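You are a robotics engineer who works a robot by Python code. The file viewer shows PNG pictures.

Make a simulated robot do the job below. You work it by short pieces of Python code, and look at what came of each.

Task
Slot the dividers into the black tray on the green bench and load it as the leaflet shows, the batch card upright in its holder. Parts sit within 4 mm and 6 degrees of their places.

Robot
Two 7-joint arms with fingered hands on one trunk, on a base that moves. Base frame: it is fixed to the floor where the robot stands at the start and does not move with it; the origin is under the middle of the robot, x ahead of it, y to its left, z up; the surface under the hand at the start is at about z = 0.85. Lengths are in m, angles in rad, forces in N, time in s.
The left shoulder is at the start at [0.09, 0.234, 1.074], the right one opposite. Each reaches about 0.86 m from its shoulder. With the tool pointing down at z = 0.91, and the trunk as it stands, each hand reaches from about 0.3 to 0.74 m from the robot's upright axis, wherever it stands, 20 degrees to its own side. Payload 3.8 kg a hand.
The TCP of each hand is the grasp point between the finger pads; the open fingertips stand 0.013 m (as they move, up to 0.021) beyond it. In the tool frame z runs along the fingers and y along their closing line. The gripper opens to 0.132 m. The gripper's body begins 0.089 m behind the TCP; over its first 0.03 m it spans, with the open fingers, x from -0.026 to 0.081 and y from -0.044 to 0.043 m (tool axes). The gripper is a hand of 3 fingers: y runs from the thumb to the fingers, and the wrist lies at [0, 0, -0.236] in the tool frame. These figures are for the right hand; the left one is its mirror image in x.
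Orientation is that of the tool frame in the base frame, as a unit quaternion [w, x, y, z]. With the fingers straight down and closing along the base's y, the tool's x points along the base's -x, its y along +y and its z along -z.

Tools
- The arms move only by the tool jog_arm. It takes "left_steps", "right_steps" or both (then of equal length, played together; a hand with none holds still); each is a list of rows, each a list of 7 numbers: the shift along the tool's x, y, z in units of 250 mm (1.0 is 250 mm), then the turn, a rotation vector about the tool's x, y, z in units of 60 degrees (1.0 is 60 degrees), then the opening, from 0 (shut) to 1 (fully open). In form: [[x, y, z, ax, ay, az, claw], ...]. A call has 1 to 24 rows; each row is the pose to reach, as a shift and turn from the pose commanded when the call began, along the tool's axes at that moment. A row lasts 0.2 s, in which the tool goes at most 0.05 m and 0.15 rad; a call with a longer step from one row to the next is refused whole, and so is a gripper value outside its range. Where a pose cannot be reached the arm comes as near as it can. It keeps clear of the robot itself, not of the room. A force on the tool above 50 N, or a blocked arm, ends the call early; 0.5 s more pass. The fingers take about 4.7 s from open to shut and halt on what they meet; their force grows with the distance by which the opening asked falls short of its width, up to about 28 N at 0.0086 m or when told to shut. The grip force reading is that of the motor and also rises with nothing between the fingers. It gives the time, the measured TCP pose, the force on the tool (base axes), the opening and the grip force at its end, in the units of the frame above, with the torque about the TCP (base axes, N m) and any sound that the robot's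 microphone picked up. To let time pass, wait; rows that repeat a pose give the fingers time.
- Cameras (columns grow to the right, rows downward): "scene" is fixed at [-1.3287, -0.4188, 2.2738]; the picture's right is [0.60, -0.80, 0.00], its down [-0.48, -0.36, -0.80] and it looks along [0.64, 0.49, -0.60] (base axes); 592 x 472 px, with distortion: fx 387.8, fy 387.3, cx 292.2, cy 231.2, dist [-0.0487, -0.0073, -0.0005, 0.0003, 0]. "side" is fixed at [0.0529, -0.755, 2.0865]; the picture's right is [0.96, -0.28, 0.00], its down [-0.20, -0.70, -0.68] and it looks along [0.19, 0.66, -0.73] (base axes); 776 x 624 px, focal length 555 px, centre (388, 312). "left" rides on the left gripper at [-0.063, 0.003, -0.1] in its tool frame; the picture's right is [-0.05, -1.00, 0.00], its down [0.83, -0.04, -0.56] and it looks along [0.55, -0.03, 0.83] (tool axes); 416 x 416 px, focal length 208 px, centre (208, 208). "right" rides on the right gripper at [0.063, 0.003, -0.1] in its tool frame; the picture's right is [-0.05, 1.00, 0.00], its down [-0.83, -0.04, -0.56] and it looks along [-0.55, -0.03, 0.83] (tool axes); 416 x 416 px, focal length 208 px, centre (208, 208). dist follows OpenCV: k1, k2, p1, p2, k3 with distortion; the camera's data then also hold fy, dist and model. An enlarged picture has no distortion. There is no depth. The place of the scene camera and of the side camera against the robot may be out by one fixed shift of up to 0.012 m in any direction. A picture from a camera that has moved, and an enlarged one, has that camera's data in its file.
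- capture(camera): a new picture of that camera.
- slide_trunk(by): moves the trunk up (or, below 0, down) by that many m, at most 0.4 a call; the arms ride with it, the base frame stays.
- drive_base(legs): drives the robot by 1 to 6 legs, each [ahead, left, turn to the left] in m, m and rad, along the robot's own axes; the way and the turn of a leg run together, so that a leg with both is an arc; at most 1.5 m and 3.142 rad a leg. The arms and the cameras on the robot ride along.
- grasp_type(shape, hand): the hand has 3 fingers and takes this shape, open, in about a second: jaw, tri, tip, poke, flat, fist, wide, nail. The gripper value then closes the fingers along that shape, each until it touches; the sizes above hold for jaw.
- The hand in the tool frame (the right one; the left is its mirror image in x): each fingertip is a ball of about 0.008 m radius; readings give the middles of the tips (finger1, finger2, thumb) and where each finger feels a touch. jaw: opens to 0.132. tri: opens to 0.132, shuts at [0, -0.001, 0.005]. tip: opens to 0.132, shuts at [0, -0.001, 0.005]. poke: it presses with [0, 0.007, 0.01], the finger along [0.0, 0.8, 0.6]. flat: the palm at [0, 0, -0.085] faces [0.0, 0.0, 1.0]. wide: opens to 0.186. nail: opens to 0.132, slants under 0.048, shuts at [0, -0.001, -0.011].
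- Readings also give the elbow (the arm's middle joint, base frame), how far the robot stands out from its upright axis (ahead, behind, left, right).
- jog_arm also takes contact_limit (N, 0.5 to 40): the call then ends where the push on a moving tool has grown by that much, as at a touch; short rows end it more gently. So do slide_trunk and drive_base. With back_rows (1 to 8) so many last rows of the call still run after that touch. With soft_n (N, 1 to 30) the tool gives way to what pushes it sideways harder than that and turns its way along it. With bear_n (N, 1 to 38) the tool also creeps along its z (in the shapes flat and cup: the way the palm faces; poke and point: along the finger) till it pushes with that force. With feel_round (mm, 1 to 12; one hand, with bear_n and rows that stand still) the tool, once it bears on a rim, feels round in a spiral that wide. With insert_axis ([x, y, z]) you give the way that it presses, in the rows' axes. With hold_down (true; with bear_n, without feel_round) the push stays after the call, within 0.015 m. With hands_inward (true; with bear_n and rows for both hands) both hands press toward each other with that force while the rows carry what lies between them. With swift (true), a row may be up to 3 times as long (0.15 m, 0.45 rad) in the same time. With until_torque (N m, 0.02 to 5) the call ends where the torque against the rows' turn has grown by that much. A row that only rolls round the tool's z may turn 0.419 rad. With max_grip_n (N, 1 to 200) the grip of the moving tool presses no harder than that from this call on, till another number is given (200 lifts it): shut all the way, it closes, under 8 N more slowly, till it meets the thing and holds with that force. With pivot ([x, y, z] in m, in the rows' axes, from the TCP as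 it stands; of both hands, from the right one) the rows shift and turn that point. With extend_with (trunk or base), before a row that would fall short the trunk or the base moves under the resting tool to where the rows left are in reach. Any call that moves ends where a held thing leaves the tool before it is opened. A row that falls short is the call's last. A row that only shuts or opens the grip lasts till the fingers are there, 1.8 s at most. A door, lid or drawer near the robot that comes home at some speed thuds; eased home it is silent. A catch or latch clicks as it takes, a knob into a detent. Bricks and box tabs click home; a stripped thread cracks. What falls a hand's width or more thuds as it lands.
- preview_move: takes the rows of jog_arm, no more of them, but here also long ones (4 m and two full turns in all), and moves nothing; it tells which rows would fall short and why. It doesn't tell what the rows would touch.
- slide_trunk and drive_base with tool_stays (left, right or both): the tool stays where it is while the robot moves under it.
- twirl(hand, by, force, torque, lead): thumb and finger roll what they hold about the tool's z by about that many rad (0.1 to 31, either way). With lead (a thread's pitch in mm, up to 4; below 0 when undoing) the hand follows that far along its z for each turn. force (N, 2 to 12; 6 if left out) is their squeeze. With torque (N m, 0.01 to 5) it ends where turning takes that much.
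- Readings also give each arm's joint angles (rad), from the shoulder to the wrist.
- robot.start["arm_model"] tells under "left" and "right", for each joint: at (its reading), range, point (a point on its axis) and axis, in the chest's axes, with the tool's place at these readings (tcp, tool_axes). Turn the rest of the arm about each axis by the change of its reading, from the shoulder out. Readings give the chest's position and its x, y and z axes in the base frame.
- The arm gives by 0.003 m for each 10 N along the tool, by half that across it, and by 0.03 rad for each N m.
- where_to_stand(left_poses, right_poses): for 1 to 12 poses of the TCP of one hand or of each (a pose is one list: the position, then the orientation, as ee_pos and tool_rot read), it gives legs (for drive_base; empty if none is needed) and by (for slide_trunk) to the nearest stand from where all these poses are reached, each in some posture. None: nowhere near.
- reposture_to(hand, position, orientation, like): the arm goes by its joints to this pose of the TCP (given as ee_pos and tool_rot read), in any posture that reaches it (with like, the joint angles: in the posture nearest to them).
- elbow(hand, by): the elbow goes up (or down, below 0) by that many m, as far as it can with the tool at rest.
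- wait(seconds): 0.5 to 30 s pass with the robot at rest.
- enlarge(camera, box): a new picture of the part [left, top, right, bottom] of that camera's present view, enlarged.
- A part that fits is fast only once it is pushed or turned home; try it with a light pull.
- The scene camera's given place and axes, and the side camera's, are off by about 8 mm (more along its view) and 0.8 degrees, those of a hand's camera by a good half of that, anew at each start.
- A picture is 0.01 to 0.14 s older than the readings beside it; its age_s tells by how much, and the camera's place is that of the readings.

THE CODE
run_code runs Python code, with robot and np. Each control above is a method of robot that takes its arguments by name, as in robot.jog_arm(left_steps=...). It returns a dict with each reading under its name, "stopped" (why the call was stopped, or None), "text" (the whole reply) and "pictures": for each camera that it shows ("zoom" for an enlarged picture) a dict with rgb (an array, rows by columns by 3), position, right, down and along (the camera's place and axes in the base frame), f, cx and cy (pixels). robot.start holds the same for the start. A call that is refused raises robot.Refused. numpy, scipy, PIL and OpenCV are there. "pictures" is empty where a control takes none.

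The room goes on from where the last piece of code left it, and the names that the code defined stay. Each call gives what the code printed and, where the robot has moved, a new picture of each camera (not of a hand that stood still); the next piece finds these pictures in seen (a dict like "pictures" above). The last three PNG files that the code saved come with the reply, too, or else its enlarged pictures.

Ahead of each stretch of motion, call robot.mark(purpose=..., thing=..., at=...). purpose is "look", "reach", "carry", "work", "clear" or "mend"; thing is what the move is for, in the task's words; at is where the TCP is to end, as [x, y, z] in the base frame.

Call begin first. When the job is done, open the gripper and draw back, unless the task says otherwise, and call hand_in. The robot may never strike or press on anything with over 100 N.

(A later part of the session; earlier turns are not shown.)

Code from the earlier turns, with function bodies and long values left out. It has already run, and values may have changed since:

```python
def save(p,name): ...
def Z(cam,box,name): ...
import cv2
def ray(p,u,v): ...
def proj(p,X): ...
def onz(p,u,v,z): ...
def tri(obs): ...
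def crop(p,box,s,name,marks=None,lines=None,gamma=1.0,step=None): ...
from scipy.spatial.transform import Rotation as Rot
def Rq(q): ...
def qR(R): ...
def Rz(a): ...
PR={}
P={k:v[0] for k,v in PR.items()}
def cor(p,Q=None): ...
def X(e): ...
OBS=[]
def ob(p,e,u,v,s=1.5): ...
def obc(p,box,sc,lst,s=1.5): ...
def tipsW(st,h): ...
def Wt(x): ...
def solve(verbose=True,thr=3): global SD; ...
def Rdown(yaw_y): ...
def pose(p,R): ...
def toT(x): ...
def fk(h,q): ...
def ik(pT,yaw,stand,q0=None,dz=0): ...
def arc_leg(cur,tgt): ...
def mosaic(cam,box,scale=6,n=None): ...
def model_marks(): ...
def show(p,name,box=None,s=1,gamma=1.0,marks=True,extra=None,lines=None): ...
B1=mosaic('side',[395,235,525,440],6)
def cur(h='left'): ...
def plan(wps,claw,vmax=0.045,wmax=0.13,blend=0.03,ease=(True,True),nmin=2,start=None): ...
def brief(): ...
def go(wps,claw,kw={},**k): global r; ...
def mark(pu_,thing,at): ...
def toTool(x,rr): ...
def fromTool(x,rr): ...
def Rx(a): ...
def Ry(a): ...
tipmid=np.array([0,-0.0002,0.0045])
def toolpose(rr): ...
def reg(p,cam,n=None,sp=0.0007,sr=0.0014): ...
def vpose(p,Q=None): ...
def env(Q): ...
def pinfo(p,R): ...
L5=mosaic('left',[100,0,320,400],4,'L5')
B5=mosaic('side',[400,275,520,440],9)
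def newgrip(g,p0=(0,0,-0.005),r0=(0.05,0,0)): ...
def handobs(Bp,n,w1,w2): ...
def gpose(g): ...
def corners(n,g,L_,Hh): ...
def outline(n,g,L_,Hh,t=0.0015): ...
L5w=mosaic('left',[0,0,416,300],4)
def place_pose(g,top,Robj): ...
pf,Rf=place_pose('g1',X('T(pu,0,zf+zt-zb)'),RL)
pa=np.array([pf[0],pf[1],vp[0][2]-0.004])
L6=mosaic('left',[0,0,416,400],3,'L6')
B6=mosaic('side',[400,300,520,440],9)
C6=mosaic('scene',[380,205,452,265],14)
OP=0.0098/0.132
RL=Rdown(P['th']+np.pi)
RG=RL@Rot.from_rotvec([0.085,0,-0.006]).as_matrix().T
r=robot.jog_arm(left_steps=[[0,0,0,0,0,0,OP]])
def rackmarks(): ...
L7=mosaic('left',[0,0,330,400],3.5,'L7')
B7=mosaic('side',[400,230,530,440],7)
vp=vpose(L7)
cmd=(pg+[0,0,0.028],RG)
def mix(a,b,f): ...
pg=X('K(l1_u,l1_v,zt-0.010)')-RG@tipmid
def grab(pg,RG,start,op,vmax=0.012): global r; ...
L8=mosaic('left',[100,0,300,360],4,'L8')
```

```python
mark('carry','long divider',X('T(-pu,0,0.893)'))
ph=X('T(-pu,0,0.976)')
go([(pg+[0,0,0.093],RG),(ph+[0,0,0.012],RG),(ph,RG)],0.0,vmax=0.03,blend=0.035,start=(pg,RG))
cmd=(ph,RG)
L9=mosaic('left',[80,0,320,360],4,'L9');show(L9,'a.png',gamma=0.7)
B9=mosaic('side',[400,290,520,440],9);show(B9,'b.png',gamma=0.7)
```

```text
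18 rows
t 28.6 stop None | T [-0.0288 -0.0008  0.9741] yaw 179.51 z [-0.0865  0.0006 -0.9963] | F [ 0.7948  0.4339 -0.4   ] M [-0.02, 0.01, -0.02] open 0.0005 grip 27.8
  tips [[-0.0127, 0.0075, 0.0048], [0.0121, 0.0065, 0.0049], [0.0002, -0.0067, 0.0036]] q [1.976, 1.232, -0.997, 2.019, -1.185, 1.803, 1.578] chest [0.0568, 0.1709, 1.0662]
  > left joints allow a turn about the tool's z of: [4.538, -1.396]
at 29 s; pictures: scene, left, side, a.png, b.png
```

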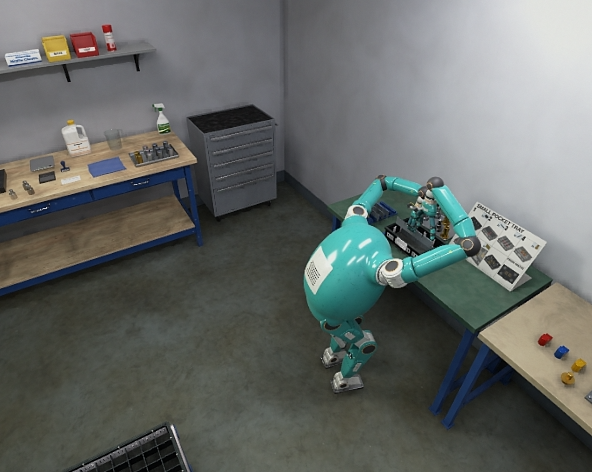

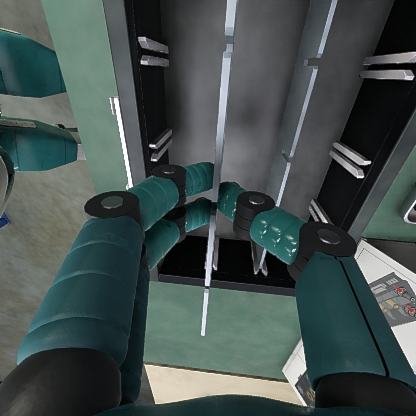

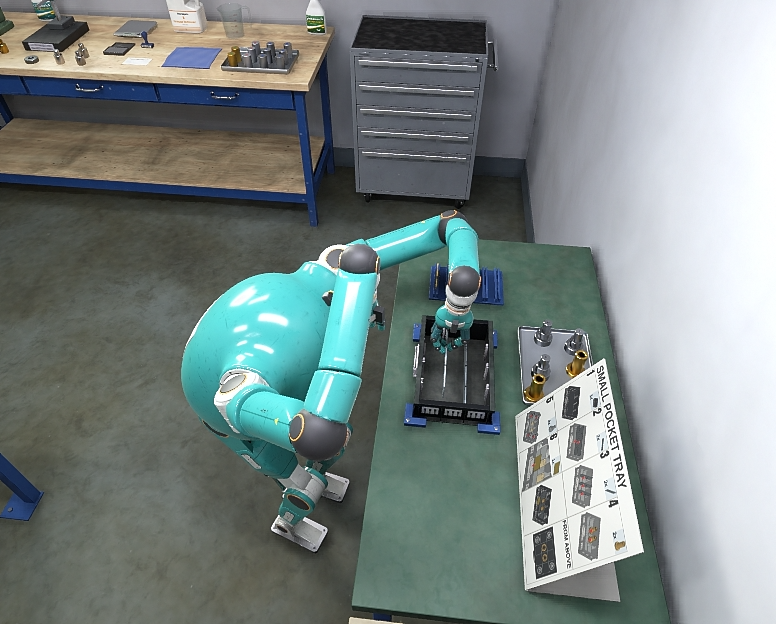

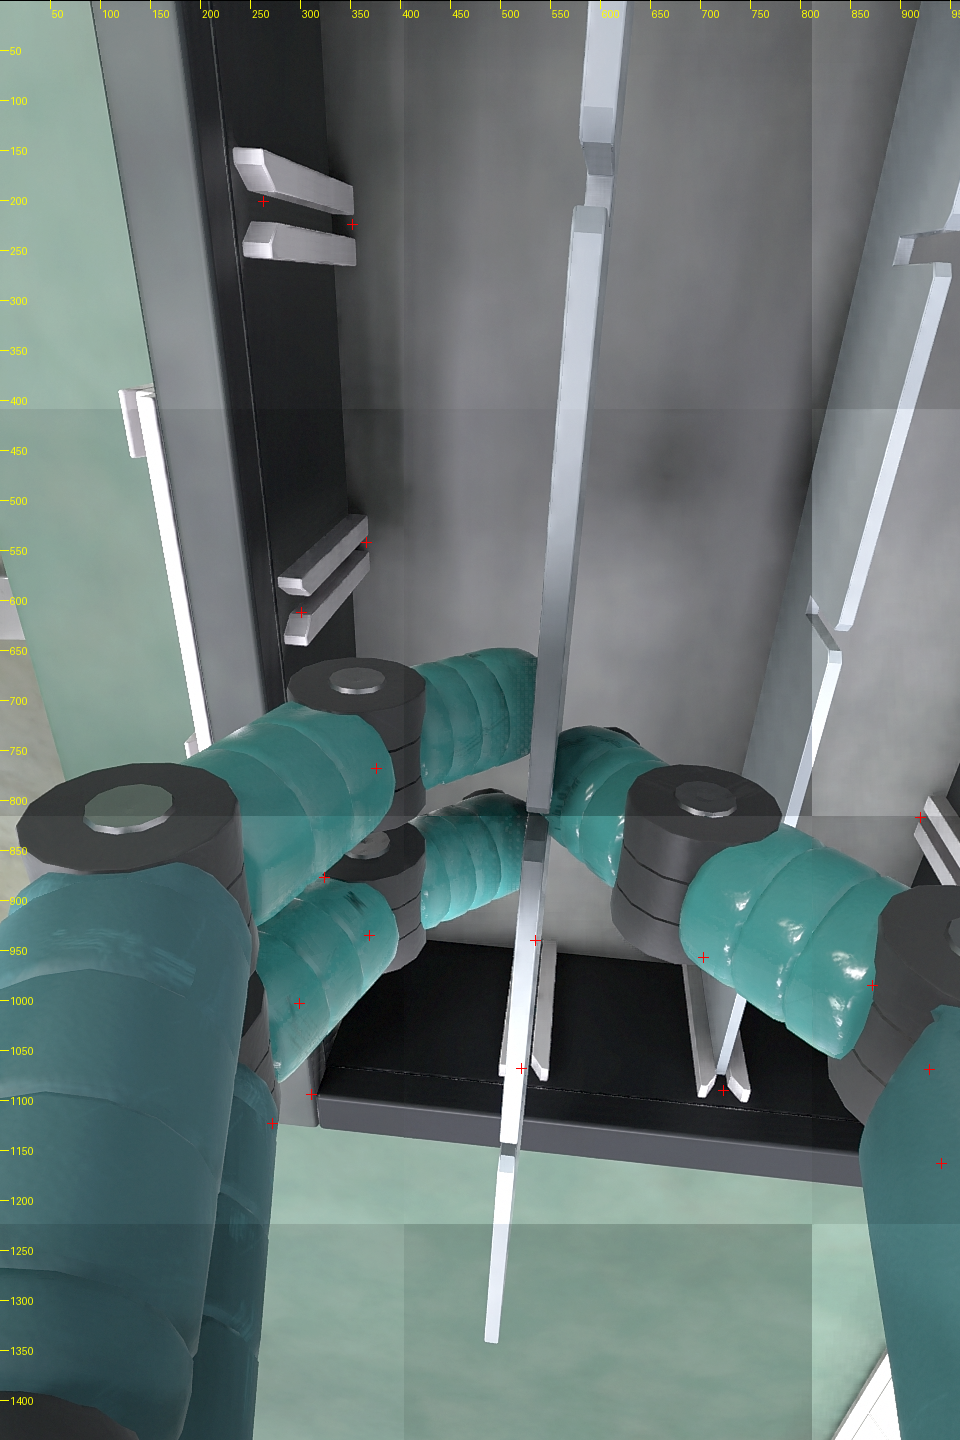

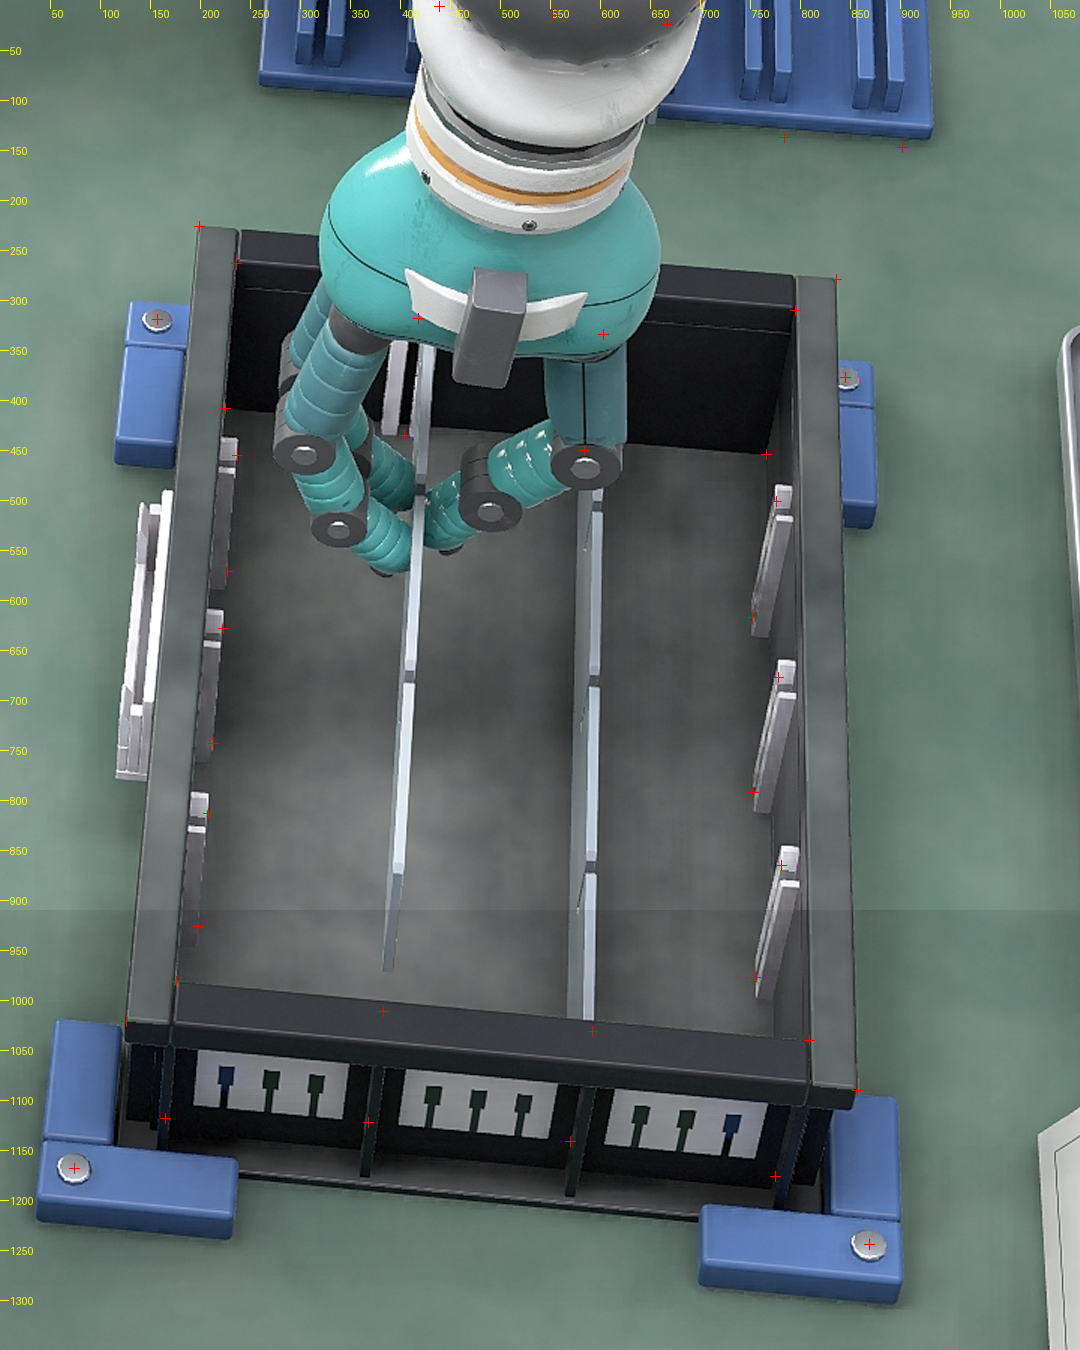

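```python
newgrip('g2',(0,0.001,-0.008),(0.09,0,0))
PR['dl2']=(0,0.001);PR['dl1']=(0,0.001)
obc(L9,(0,0),1,[('G("L9","g2",-pv,0,0)',593,170.5),('G("L9","g2",0,0,0)',536,835),('G("L9","g2",pv,0,0)',507.5,1157),('G("L9","g2",Ll-ch,0,0)',491,1342),
('T(-bi+rd,pv,zf)',354.5,227),('T(-bi+rd,0,zf)',368,543),('T(bi-rd,-pv,zf)',921,817),('T(pu,-ai+rd/2,zrib)',724,1095),('T(-pu,-ai+rd/2,zrib)',523,1074),('T(-bi,-A,zr)',318,1127),('T(pu,dl2,zf+zt-zb)',839,644)])
obc(B9,(0,0),1,[('G("L9","g2",0,0,0)',420,488),('G("L9","g2",pv,0,0)',409.5,673),('G("L9","g2",Ll-ch,0,0)',398.5,863),('G("L9","g2",Ll,0,ch)',398,874),('G("L9","g2",Ll,0,zt-zb-ch)',388,971),
('H("L9",tdx,tdy,tdz)',491,512),('H("L9",fdx,fdy,fdz)',338,530),('H("L9",fpx,fpy,fpz)',304,455.5),('T(pu,dl2,zf+zt-zb)',594,679),('T(pu,dl2-pv,zf+zt-zb)',591,865)])
handobs(B9,'L9',(529.5,225.5),(425.5,177))
solve(False)
vp=vpose(L9);print(pinfo(*vp));print(gpose('g2')[0],[P[f'g2_r{i}'] for i in range(3)]);corners('L9','g2','Ll','zt-zb')
RL=Rdown(P['th']+np.pi)
pf,Rf=place_pose('g2',X('T(-pu,0,zf+zt-zb)'),RL);print('final',pinfo(pf,Rf),P['dl2'])
```

```text
rms 0.539565566079546
T [-0.0287 -0.0003  0.9744] yaw 179.57 z [-0.0868  0.0017 -0.9962]
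[ 0.0002  0.0014 -0.008 ] [np.float64(0.10306382770861158), np.float64(0.001646729469352245), np.float64(-0.0007279326461129186)]
corner -1 0 [-0.0285  0.1335  0.9824]
corner -1 1 [-0.0277  0.1335  0.9333]
corner 1 0 [-0.0303 -0.1344  0.9825]
corner 1 1 [-0.0295 -0.1345  0.9335]
final T [-0.0283  0.0002  0.8927] yaw 179.96 z [-0.1029  0.0017 -0.9947] -0.00022571906442616643
at 29 s; pictures: none, as the robot has not moved
```

```python
def insert(pf,Rf,vp,thing,over=0.001,lim=4.0):
    mark('carry',thing,pf)
    pa=np.array([pf[0],pf[1],vp[0][2]-0.004])
    go([(pa,Rf),(pf-[0,0,over],Rf)],0.0,kw=dict(contact_limit=lim),vmax=0.005,wmax=0.03,blend=0.002,start=vp,ease=(False,True))
insert(pf,Rf,vp,'long divider')
L10=mosaic('left',[0,0,416,400],3,'L10');show(L10,'a.png',gamma=0.7)
C6=mosaic('scene',[380,205,452,265],14);show(C6,'c.png',gamma=0.7)
```

```text
18 rows
t 32.6 stop None | T [-0.029  -0.001   0.8936] yaw 180.06 z [-0.0997 -0.0053 -0.995 ] | F [-0.0758  0.1851 -0.9   ] M [0.0, -0.01, 0.01] open 0.0005 grip 28.3
  tips [[-0.0127, 0.0075, 0.0048], [0.0116, 0.0075, 0.0048], [0.0002, -0.0067, 0.0036]] q [1.84, 1.236, -1.08, 2.091, -1.328, 1.658, 1.567] chest [0.0568, 0.1705, 1.0646]
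  > left joints allow a turn about the tool's z of: [4.538, -1.396]
at 33 s; pictures: scene, left, side, a.png, c.png
```

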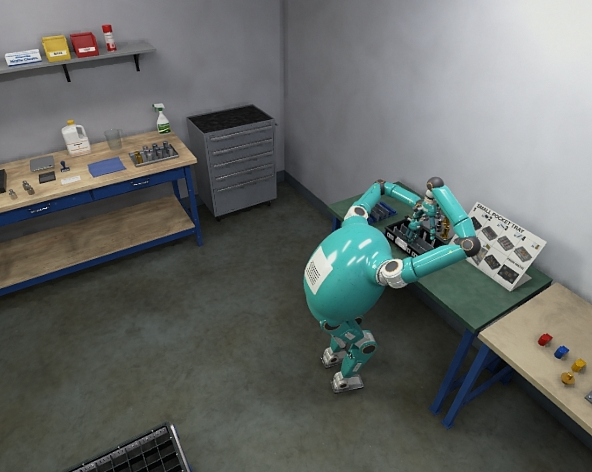

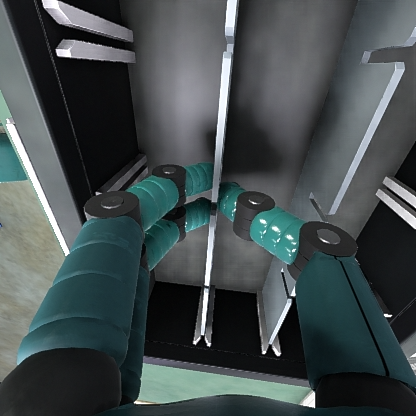

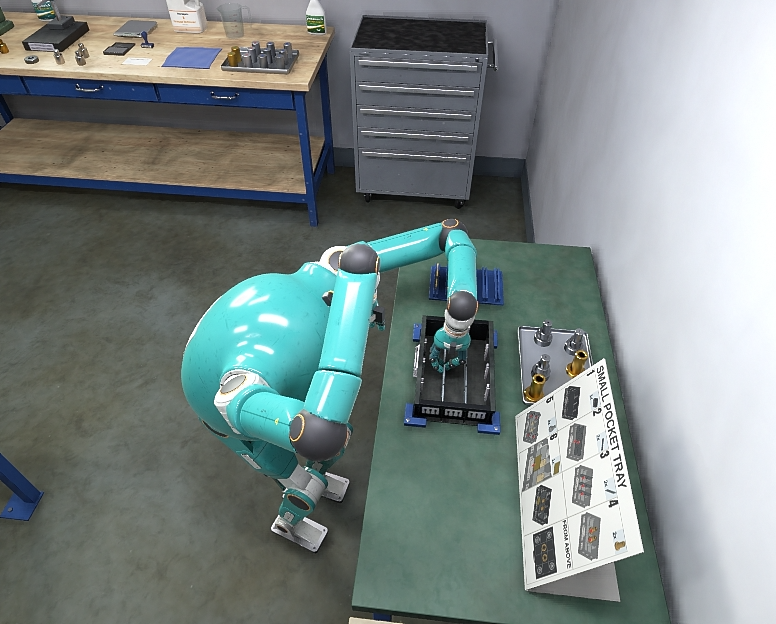

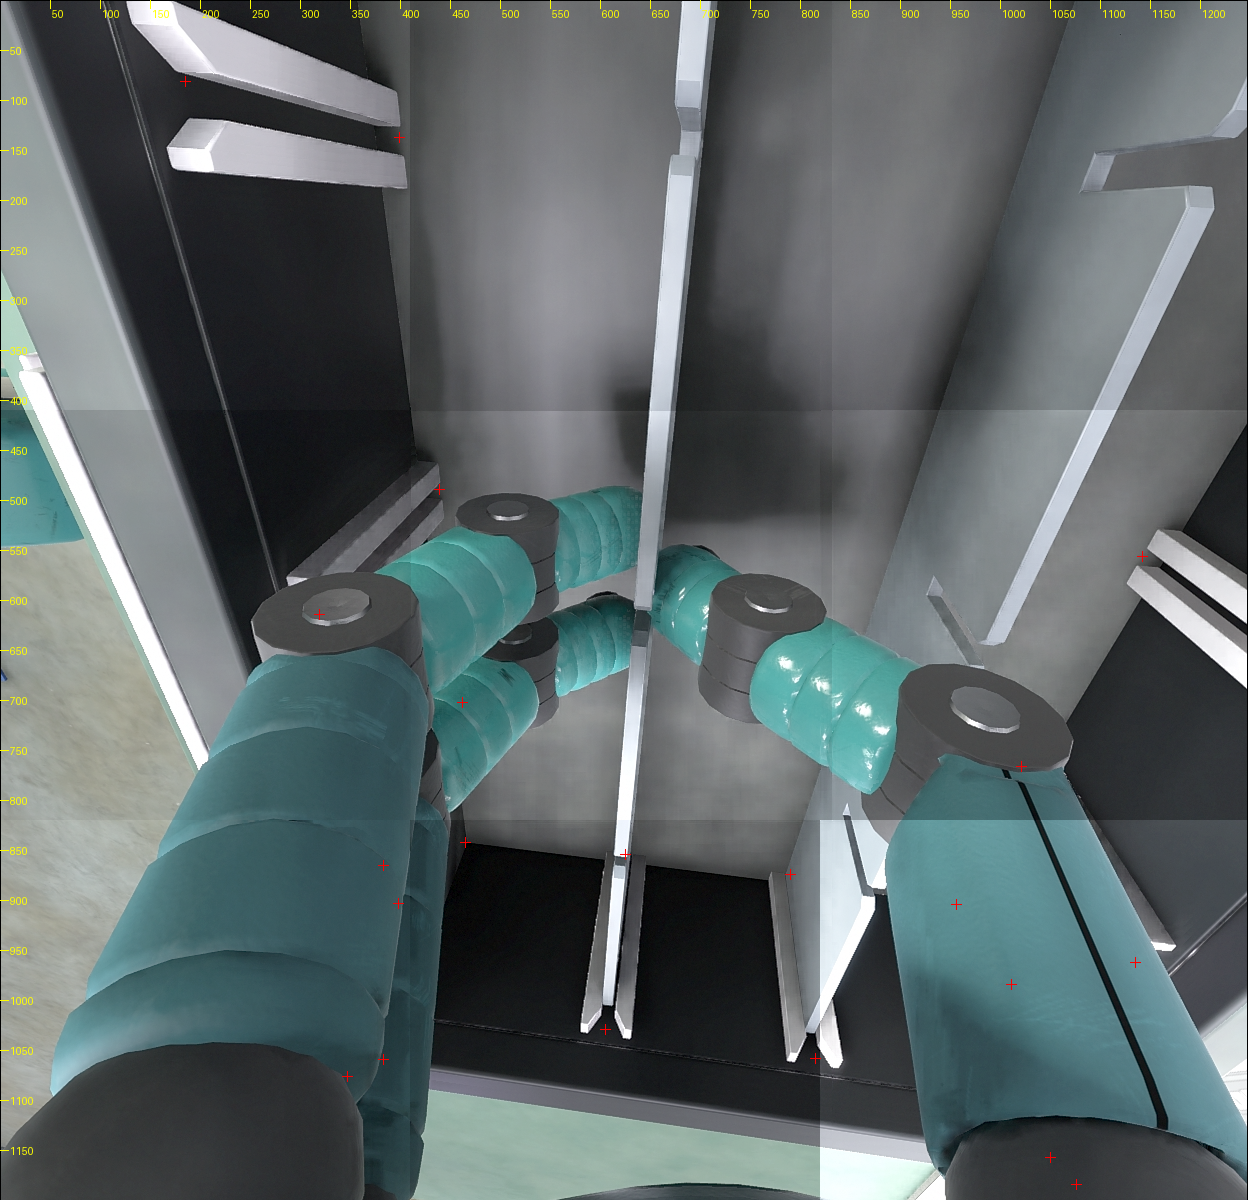

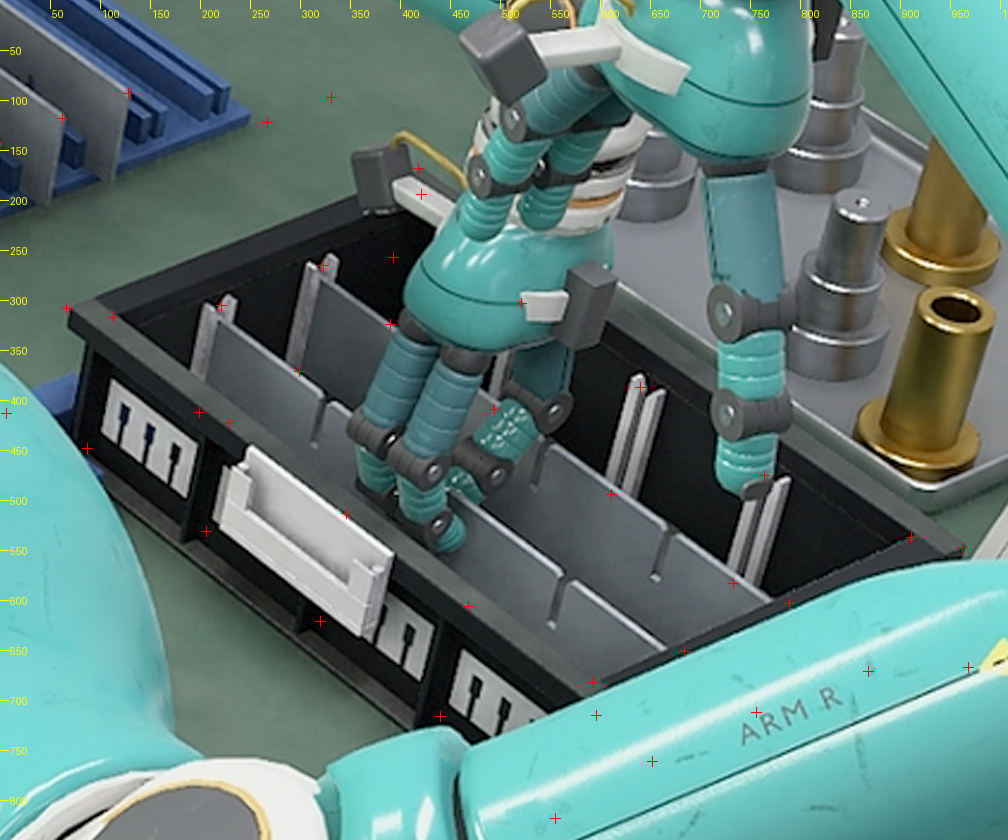

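```python
obc(L10,(0,0),1,[('T(-bi+rd,pv,zf)',402,141),('T(-bi+rd,0,zf)',441,490),('T(bi-rd,0,zf)',1143,557),('T(-bi,-ai,zf)',466,843),('T(-pu,-ai+rd/2,zrib)',606,1030),('T(pu,-ai+rd/2,zrib)',815,1060),('T(-pu,-ai+rd,zf)',626,854)])
solve(False)
vp=vpose(L10);print(pinfo(*vp));corners('L10','g2','Ll','zt-zb')
RL=Rdown(P['th']+np.pi)
RG=RL@Rot.from_rotvec([0.09,0,-0.003]).as_matrix().T
def release_and_reach(vp,pg,RG,t0,t1,down=0.0,op=OP,op2=None,zc=0.965,hover=0.028):
    global r,cmd
    mark('clear',t0,[vp[0][0],vp[0][1],zc])
    r=robot.jog_arm(left_steps=([[0,0,down/0.25,0,0,0,0]] if down else [])+[[0,0,down/0.25,0,0,0,op]]);brief()
    s=(vp[0]+vp[1][:,2]*down,vp[1])
    mark('reach',t1,pg)
    go([([s[0][0],s[0][1],zc],s[1]),([pg[0],pg[1],zc],RG),(pg+[0,0,hover],RG)],op if op2 is None else op2,vmax=0.04,blend=0.04,start=s)
    cmd=(pg+[0,0,hover],RG);print('cmd',pinfo(*cmd))
pg=X('K(s3_u,s3_v,zt-0.010)')-RG@tipmid
release_and_reach(vp,pg,RG,'long divider','short divider',down=0.0008)
L11=mosaic('left',[0,0,330,400],3,'L11');show(L11,'a.png',gamma=0.7);print(pinfo(*vpose(L11)))
B11=mosaic('side',[400,222,530,440],6);show(B11,'b.png',gamma=0.7)
```

```text
rms 0.5371899689520451
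T [-0.0286 -0.0001  0.8932] yaw 179.94 z [-0.1001 -0.0019 -0.995 ]
corner -1 0 [-0.0292  0.1337  0.9009]
corner -1 1 [-0.029   0.1336  0.8518]
corner 1 0 [-0.0292 -0.1343  0.9018]
corner 1 1 [-0.029  -0.1344  0.8528]
t 34.1 stop None | T [-0.0274  0.0017  0.8917] yaw 180.05 z [-0.0997 -0.0053 -0.995 ] | F [-0.0379  0.0925  0.9   ] M [0.03, 0.0, -0.02] open 0.0099 grip 0.1
  tips [[-0.0119, 0.0118, 0.0043], [0.0122, 0.0123, 0.0046], [0.0001, -0.0135, 0.0039]] q [1.836, 1.239, -1.08, 2.091, -1.332, 1.656, 1.566] chest [0.0568, 0.1705, 1.0646]
  > left joints allow a turn about the tool's z of: [4.538, -1.396]
14 rows
t 37.3 stop None | T [0.0505 0.3601 0.9269] yaw 180.08 z [-0.0942  0.003  -0.9955] | F [ 0.3746 -0.3869  0.    ] M [-0.01, -0.01, 0.01] open 0.0106 grip 0.1
  tips [[-0.0119, 0.0118, 0.0043], [0.0122, 0.0123, 0.0046], [0.0, -0.0133, 0.0036]] q [1.527, 2.011, -1.086, 1.676, -1.208, 1.606, 0.375] chest [0.0561, 0.1702, 1.0651]
  > left joints allow a turn about the tool's z of: [3.316, -2.618]
cmd T [0.0491 0.3602 0.9274] yaw 179.83 z [-0.0899  0.0001 -0.996 ]
T [0.0493 0.3603 0.9288] yaw 180.00 z [-0.0946  0.0044 -0.9955]
at 37 s; pictures: scene, left, side, a.png, b.png
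```

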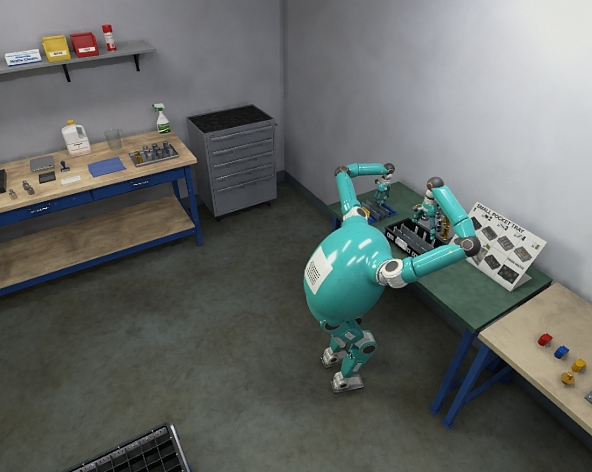

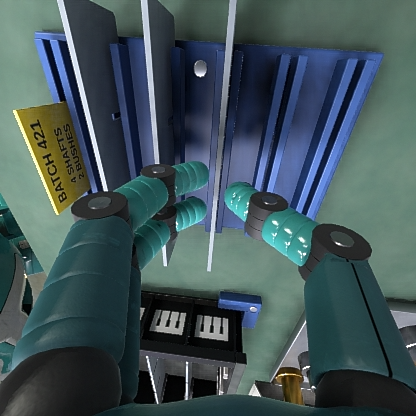

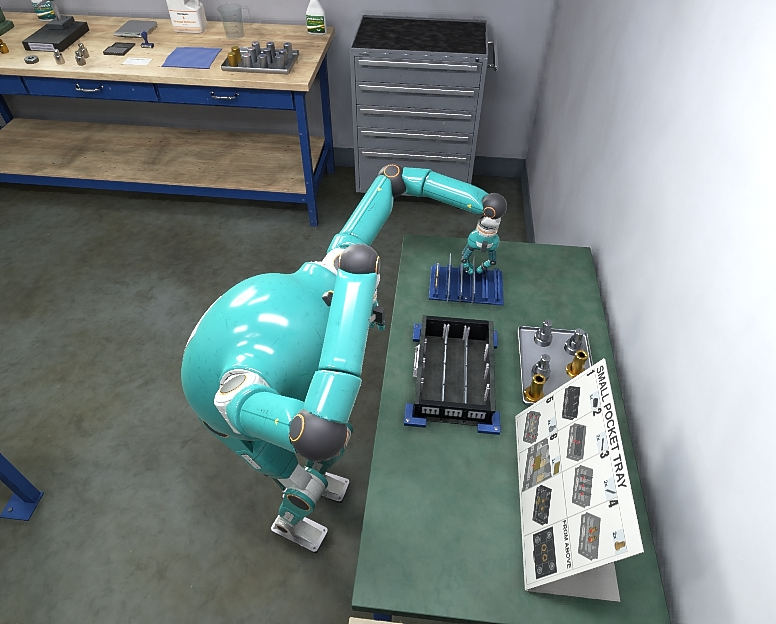

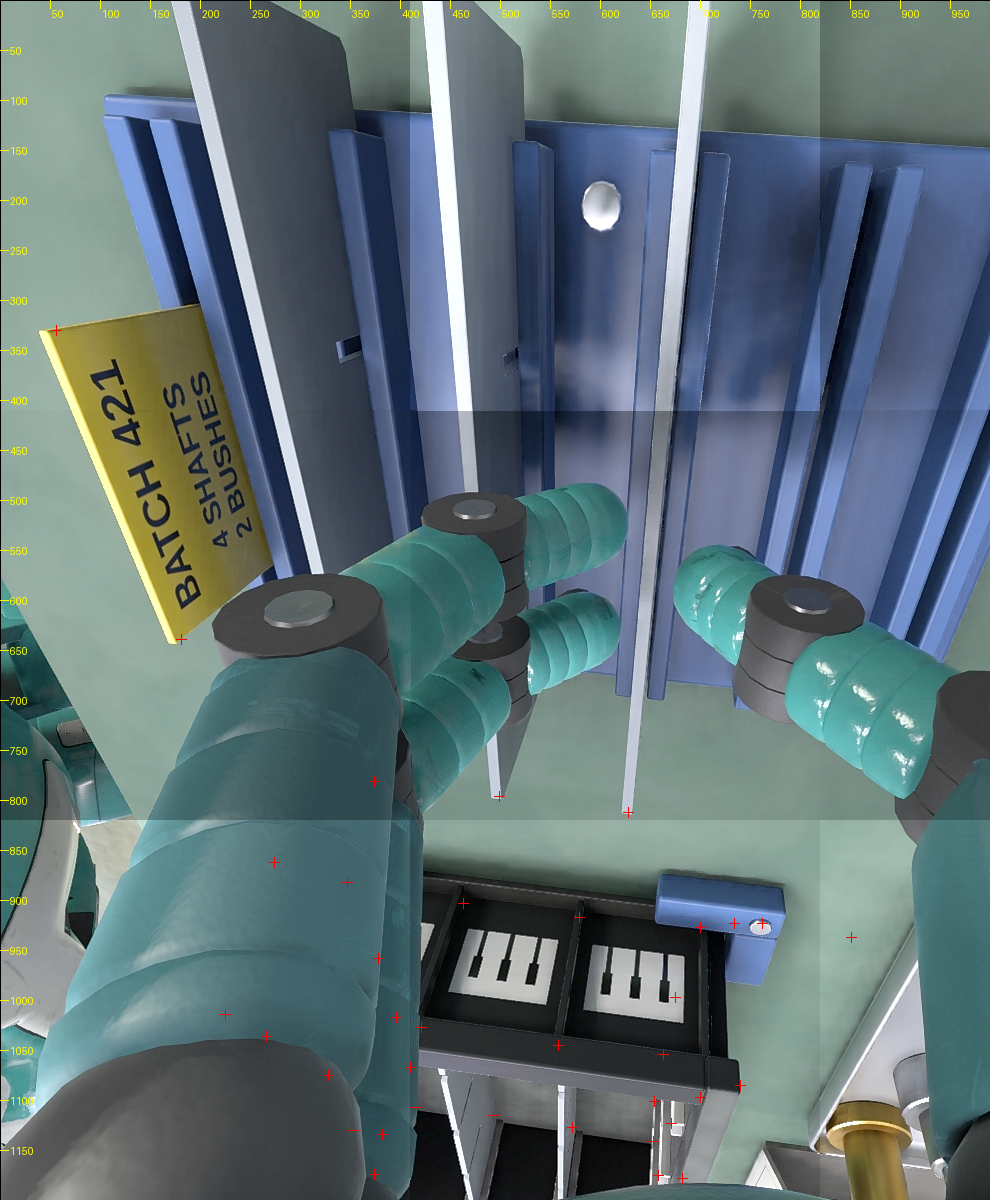

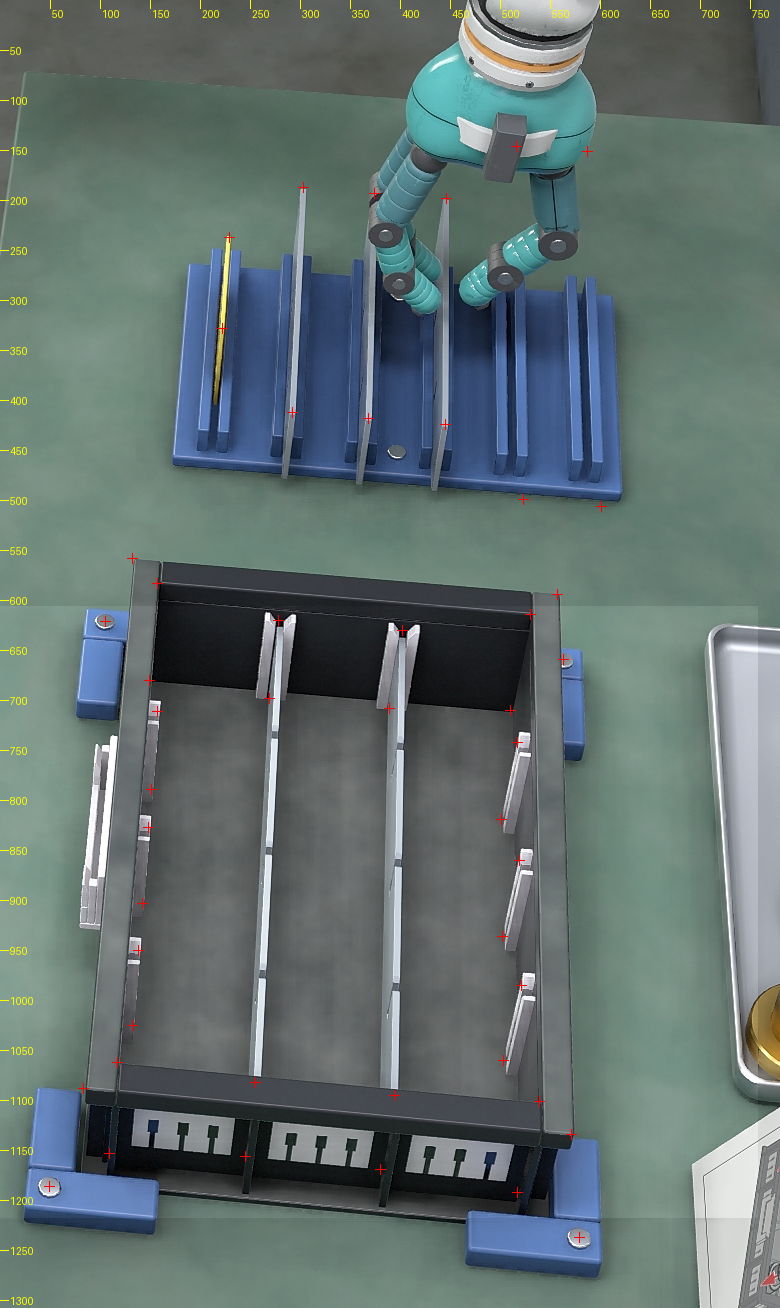

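```python
def patch(p,c,half,f):
    s=p['f']/f
    M=np.array([[s,0,c[0]-0.5-s*half],[0,s,c[1]-0.5-s*half]])
    g=np.sqrt(p['rgb'].astype(np.float32).mean(2))
    return cv2.warpAffine(g,M,(2*half+1,2*half+1),flags=cv2.INTER_LINEAR|cv2.WARP_INVERSE_MAP)
def track(pref,pnew,Xw,half=14,srch=10):
    f=pref['f'];a=patch(pref,proj(cor(pref),Xw),half,f);b=patch(pnew,proj(cor(pnew),Xw),half+srch,f)
    m=cv2.matchTemplate(b,a,cv2.TM_CCOEFF_NORMED);j,i=np.unravel_index(m.argmax(),m.shape)
    if not(0<i<2*srch and 0<j<2*srch): return np.zeros(2),0
    sub=lambda a,b,c:0.5*(a-c)/(a-2*b+c)
    return np.array([i-srch+sub(*m[j,i-1:i+2]),j-srch+sub(*m[j-1:j+2,i])]),m.max()
TP=[(-0.1,0.15,0.921),(0.1,0.15,0.921),(-0.1,-0.15,0.921),(0.1,-0.15,0.921),(0.084,0.068,0.905),(0.084,0,0.905),(0.084,-0.068,0.905),(-0.084,0.068,0.905),(-0.084,-0.068,0.905),(-0.104,0.04,0.921),(-0.104,-0.04,0.9),(-0.07,-0.14,0.885),(0,-0.14,0.885),(0.07,-0.14,0.885)]
def trayshift(pnew,verbose=False):
    A=[];b=[];c=cor(B1)
    for u,v,z in TP:
        Xw=X(f'T({u},{v},{z})');dd,sc=track(B1,pnew,Xw)
        if verbose: print((u,v),np.round(dd,1),round(sc,2))
        if sc<0.85: continue
        J=np.stack([(proj(c,X(f'T({u+du},{v+dv},{z})'))-proj(c,Xw))/1e-3 for du,dv in [(1e-3,0),(0,1e-3),(-v*1e-3,u*1e-3)]],1)
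        A.append(J);b.append(dd)
    A=np.concatenate(A);b=np.concatenate(b);x=np.linalg.lstsq(A,b,rcond=None)[0]
    print('tray shift',x,'n',len(b)//2,'res',np.abs(A@x-b).max());return x
for p in (B5,B7,B9): trayshift(p)
SH=trayshift(B11,True)
for e in ['T(-su,sv,zs)','T(su,-sv,zs)']: print(track(B1,B11,X(e),10))
```

```text
tray shift [ 0.     -0.      0.0001] n 12 res 0.09427713340833813
tray shift [ 0. -0. -0.] n 14 res 0.12898314225300314
tray shift [ 0. -0. -0.] n 13 res 0.11857032490203492
(-0.1, 0.15) [2.  0.9] 0.99
(0.1, 0.15) [2.1 1. ] 0.82
(-0.1, -0.15) [2. 1.] 0.96
(0.1, -0.15) [2.5 1.1] 0.98
(0.084, 0.068) [2.1 1. ] 0.98
(0.084, 0) [2.3 1.1] 0.97
(0.084, -0.068) [2.3 1.2] 0.97
(-0.084, 0.068) [2.1 1. ] 0.98
(-0.084, -0.068) [2.3 1.1] 0.97
(-0.104, 0.04) [2.1 0.9] 0.99
(-0.104, -0.04) [2.1 2.5] 0.92
(-0.07, -0.14) [2.3 1.2] 0.98
(0, -0.14) [2.3 1.2] 0.98
(0.07, -0.14) [2.4 1.2] 0.98
tray shift [ 0.001  -0.0005  0.0001] n 13 res 1.3172231888697188
(array([0.0026, 0.0129]), np.float32(0.9375218))
(array([-0.0002,  0.1127]), np.float32(0.967102))
at 37 s; pictures: none, as the robot has not moved
```

```python
def U(u,v,z): return f'T({u}+({SH[0]:.5f})-({v})*({SH[2]:.5f}),{v}+({SH[1]:.5f})+({u})*({SH[2]:.5f}),{z})'
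def model_marks():
    L=[]
    for a in (-1,1):
        for b in (-1,1):
            L+=[f'T({a}*su,{b}*sv,zs)',U(f'{a}*Bw',f'{b}*A','zr'),U(f'{a}*bi',f'{b}*ai','zr'),U(f'{a}*bi',f'{b}*ai','zf'),U(f'{a}*pu',f'{b}*(ai-rd)','zf'),U(f'{a}*pu',f'{b}*(ai-rd/2)','zrib')]
        for b in (-1,0,1): L+=[U(f'{a}*(bi-rd)',f'{b}*pv','zf'),U(f'{a}*(bi-rd/2)',f'{b}*pv','zrib'),U(f'{a}*pu',f'{b}*pv','zf+zt-zb')]
        L+=[f'K({n}_u,{n}_v+{a}*(Ls-ch),zt)' for n in ['s1','s2','s3']]+[f'K(c_u,c_v+{a}*Lc,zc)']
    E=env(P);return np.array([eval(e,E) for e in L])
obc(L11,(0,0),1,[('K(s3_u,s3_v-Ls+ch,zt)',628,813),('K(s2_u,s2_v-Ls+ch,zt)',496,798),('K(c_u,c_v+Lc,zc)',44,331),('K(c_u,c_v-Lc,zc)',173,643),('T(su,sv,zs)',760,927),(U('Bw','A','zr'),738,1092)])
handobs(B11,'L11',(529.5,85),(471.5,61))
solve(False)
vp=vpose(L11);print('vision',pinfo(*vp))
pg=X('K(s3_u,s3_v,zt-0.010)')-RG@tipmid;print('aim',pinfo(pg,RG))
mark('reach','short divider',pg)
grab(pg,RG,mix(cmd,vp,0.4),OP)
RS=Rdown(P['th']+np.pi/2)
RGS=RS@Rot.from_rotvec([0.09,0,-0.003]).as_matrix().T
def carry_short(vv):
    global cmd
    ph=X(U(0,vv,0.976))
    wps=[(pg+[0,0,0.066],RG),(pg+[0,0,0.093]+(ph-pg)*[0.08,0.08,0],RG),(ph+[0,0,0.012],RGS),(ph,RGS)]
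    rows=plan(wps,0.0,vmax=0.03,blend=0.02,start=(pg,RG));t=robot.preview_move(left_steps=rows)['text'];print(t)
    assert t.startswith('every row')
    mark('carry','short divider',X(U(0,vv,0.893)))
    go(wps,0.0,vmax=0.03,blend=0.02,start=(pg,RG));cmd=(ph,RGS);print('cmd',pinfo(*cmd))
L12=mosaic('left',[100,0,300,360],4,'L12');show(L12,'a.png',gamma=0.7)
```

```text
rms 0.539031480631504
vision T [0.0499 0.3602 0.9272] yaw 180.04 z [-0.094   0.0049 -0.9956]
aim T [0.0492 0.3602 0.8995] yaw 179.82 z [-0.0899  0.0002 -0.996 ]
t 39.9 stop None | T [0.0484 0.3598 0.9001] yaw 180.07 z [-0.0947  0.0058 -0.9955] | F [-0.059   0.4081  0.4   ] M [0.0, 0.02, -0.02] open 0.0018 grip 28.3
  tips [[-0.0117, 0.0055, 0.0046], [0.0122, 0.0064, 0.0029], [-0.0002, -0.0085, 0.0033]] q [1.484, 2.011, -1.122, 1.702, -1.213, 1.52, 0.374] chest [0.0562, 0.1701, 1.0651]
  > left joints allow a turn about the tool's z of: [3.316, -2.618]
at 40 s; pictures: scene, left, side, a.png
```

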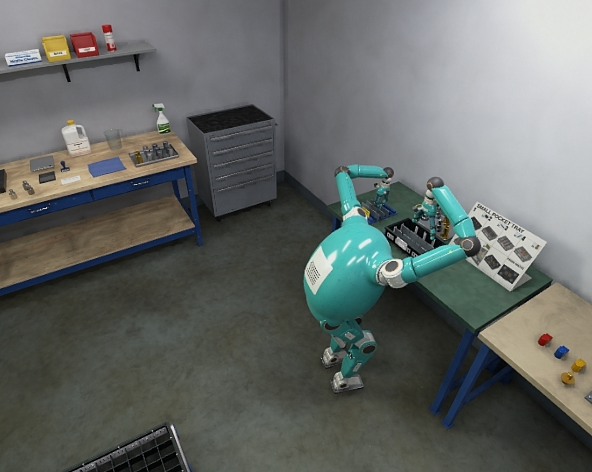

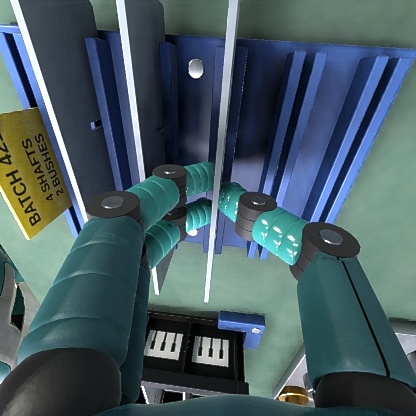

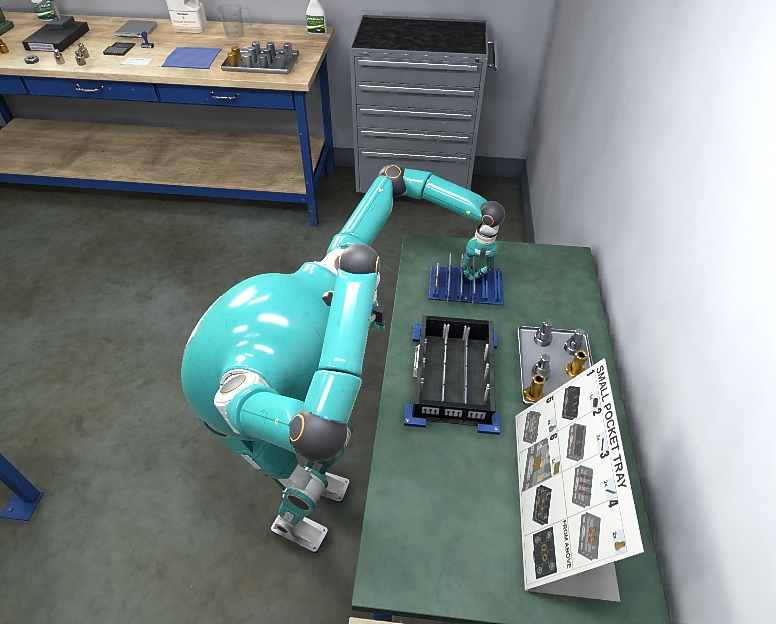

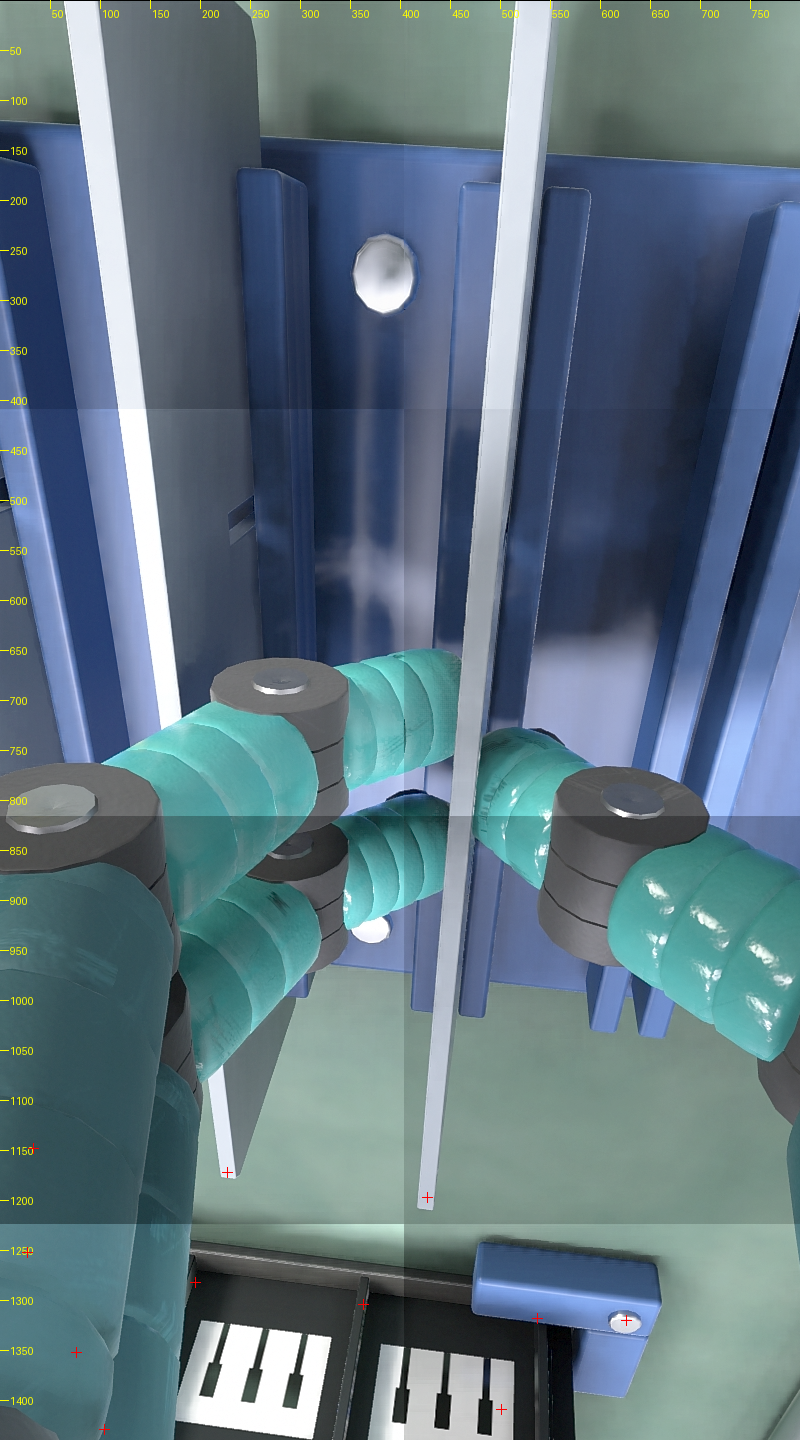

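```python
carry_short('-pv')
L13=mosaic('left',[0,0,416,340],3.5,'L13');show(L13,'a.png',gamma=0.7)
B13=mosaic('side',[400,300,520,440],9);show(B13,'b.png',gamma=0.7)
C13=mosaic('scene',[385,210,457,265],14);show(C13,'c.png',gamma=0.7)
```

```text
every row is in reach
left fingertips at the last pose, as now bent (base frame): [[0.47, -0.003, 0.973], [0.448, 0.006, 0.973], [0.453, -0.011, 0.972]]
19 rows
t 44.2 stop None | T [ 0.0006 -0.0691  0.976 ] yaw 89.85 z [-0.0047  0.0866 -0.9962] | F [-0.3155 -0.0211  0.4   ] M [-0.01, 0.0, -0.01] open 0.0018 grip 27.8
  tips [[-0.0117, 0.0055, 0.0046], [0.0122, 0.0064, 0.0029], [-0.0002, -0.0085, 0.0033]] q [2.231, 1.014, -1.293, 1.805, -1.241, 1.754, 0.007] chest [0.0562, 0.1702, 1.0654]
  > left joints allow a turn about the tool's z of: [2.967, -3.142]
cmd T [ 0.001  -0.0682  0.976 ] yaw 89.83 z [ 0.0001  0.0899 -0.996 ]
at 44 s; pictures: scene, left, side, a.png, b.png, c.png
```

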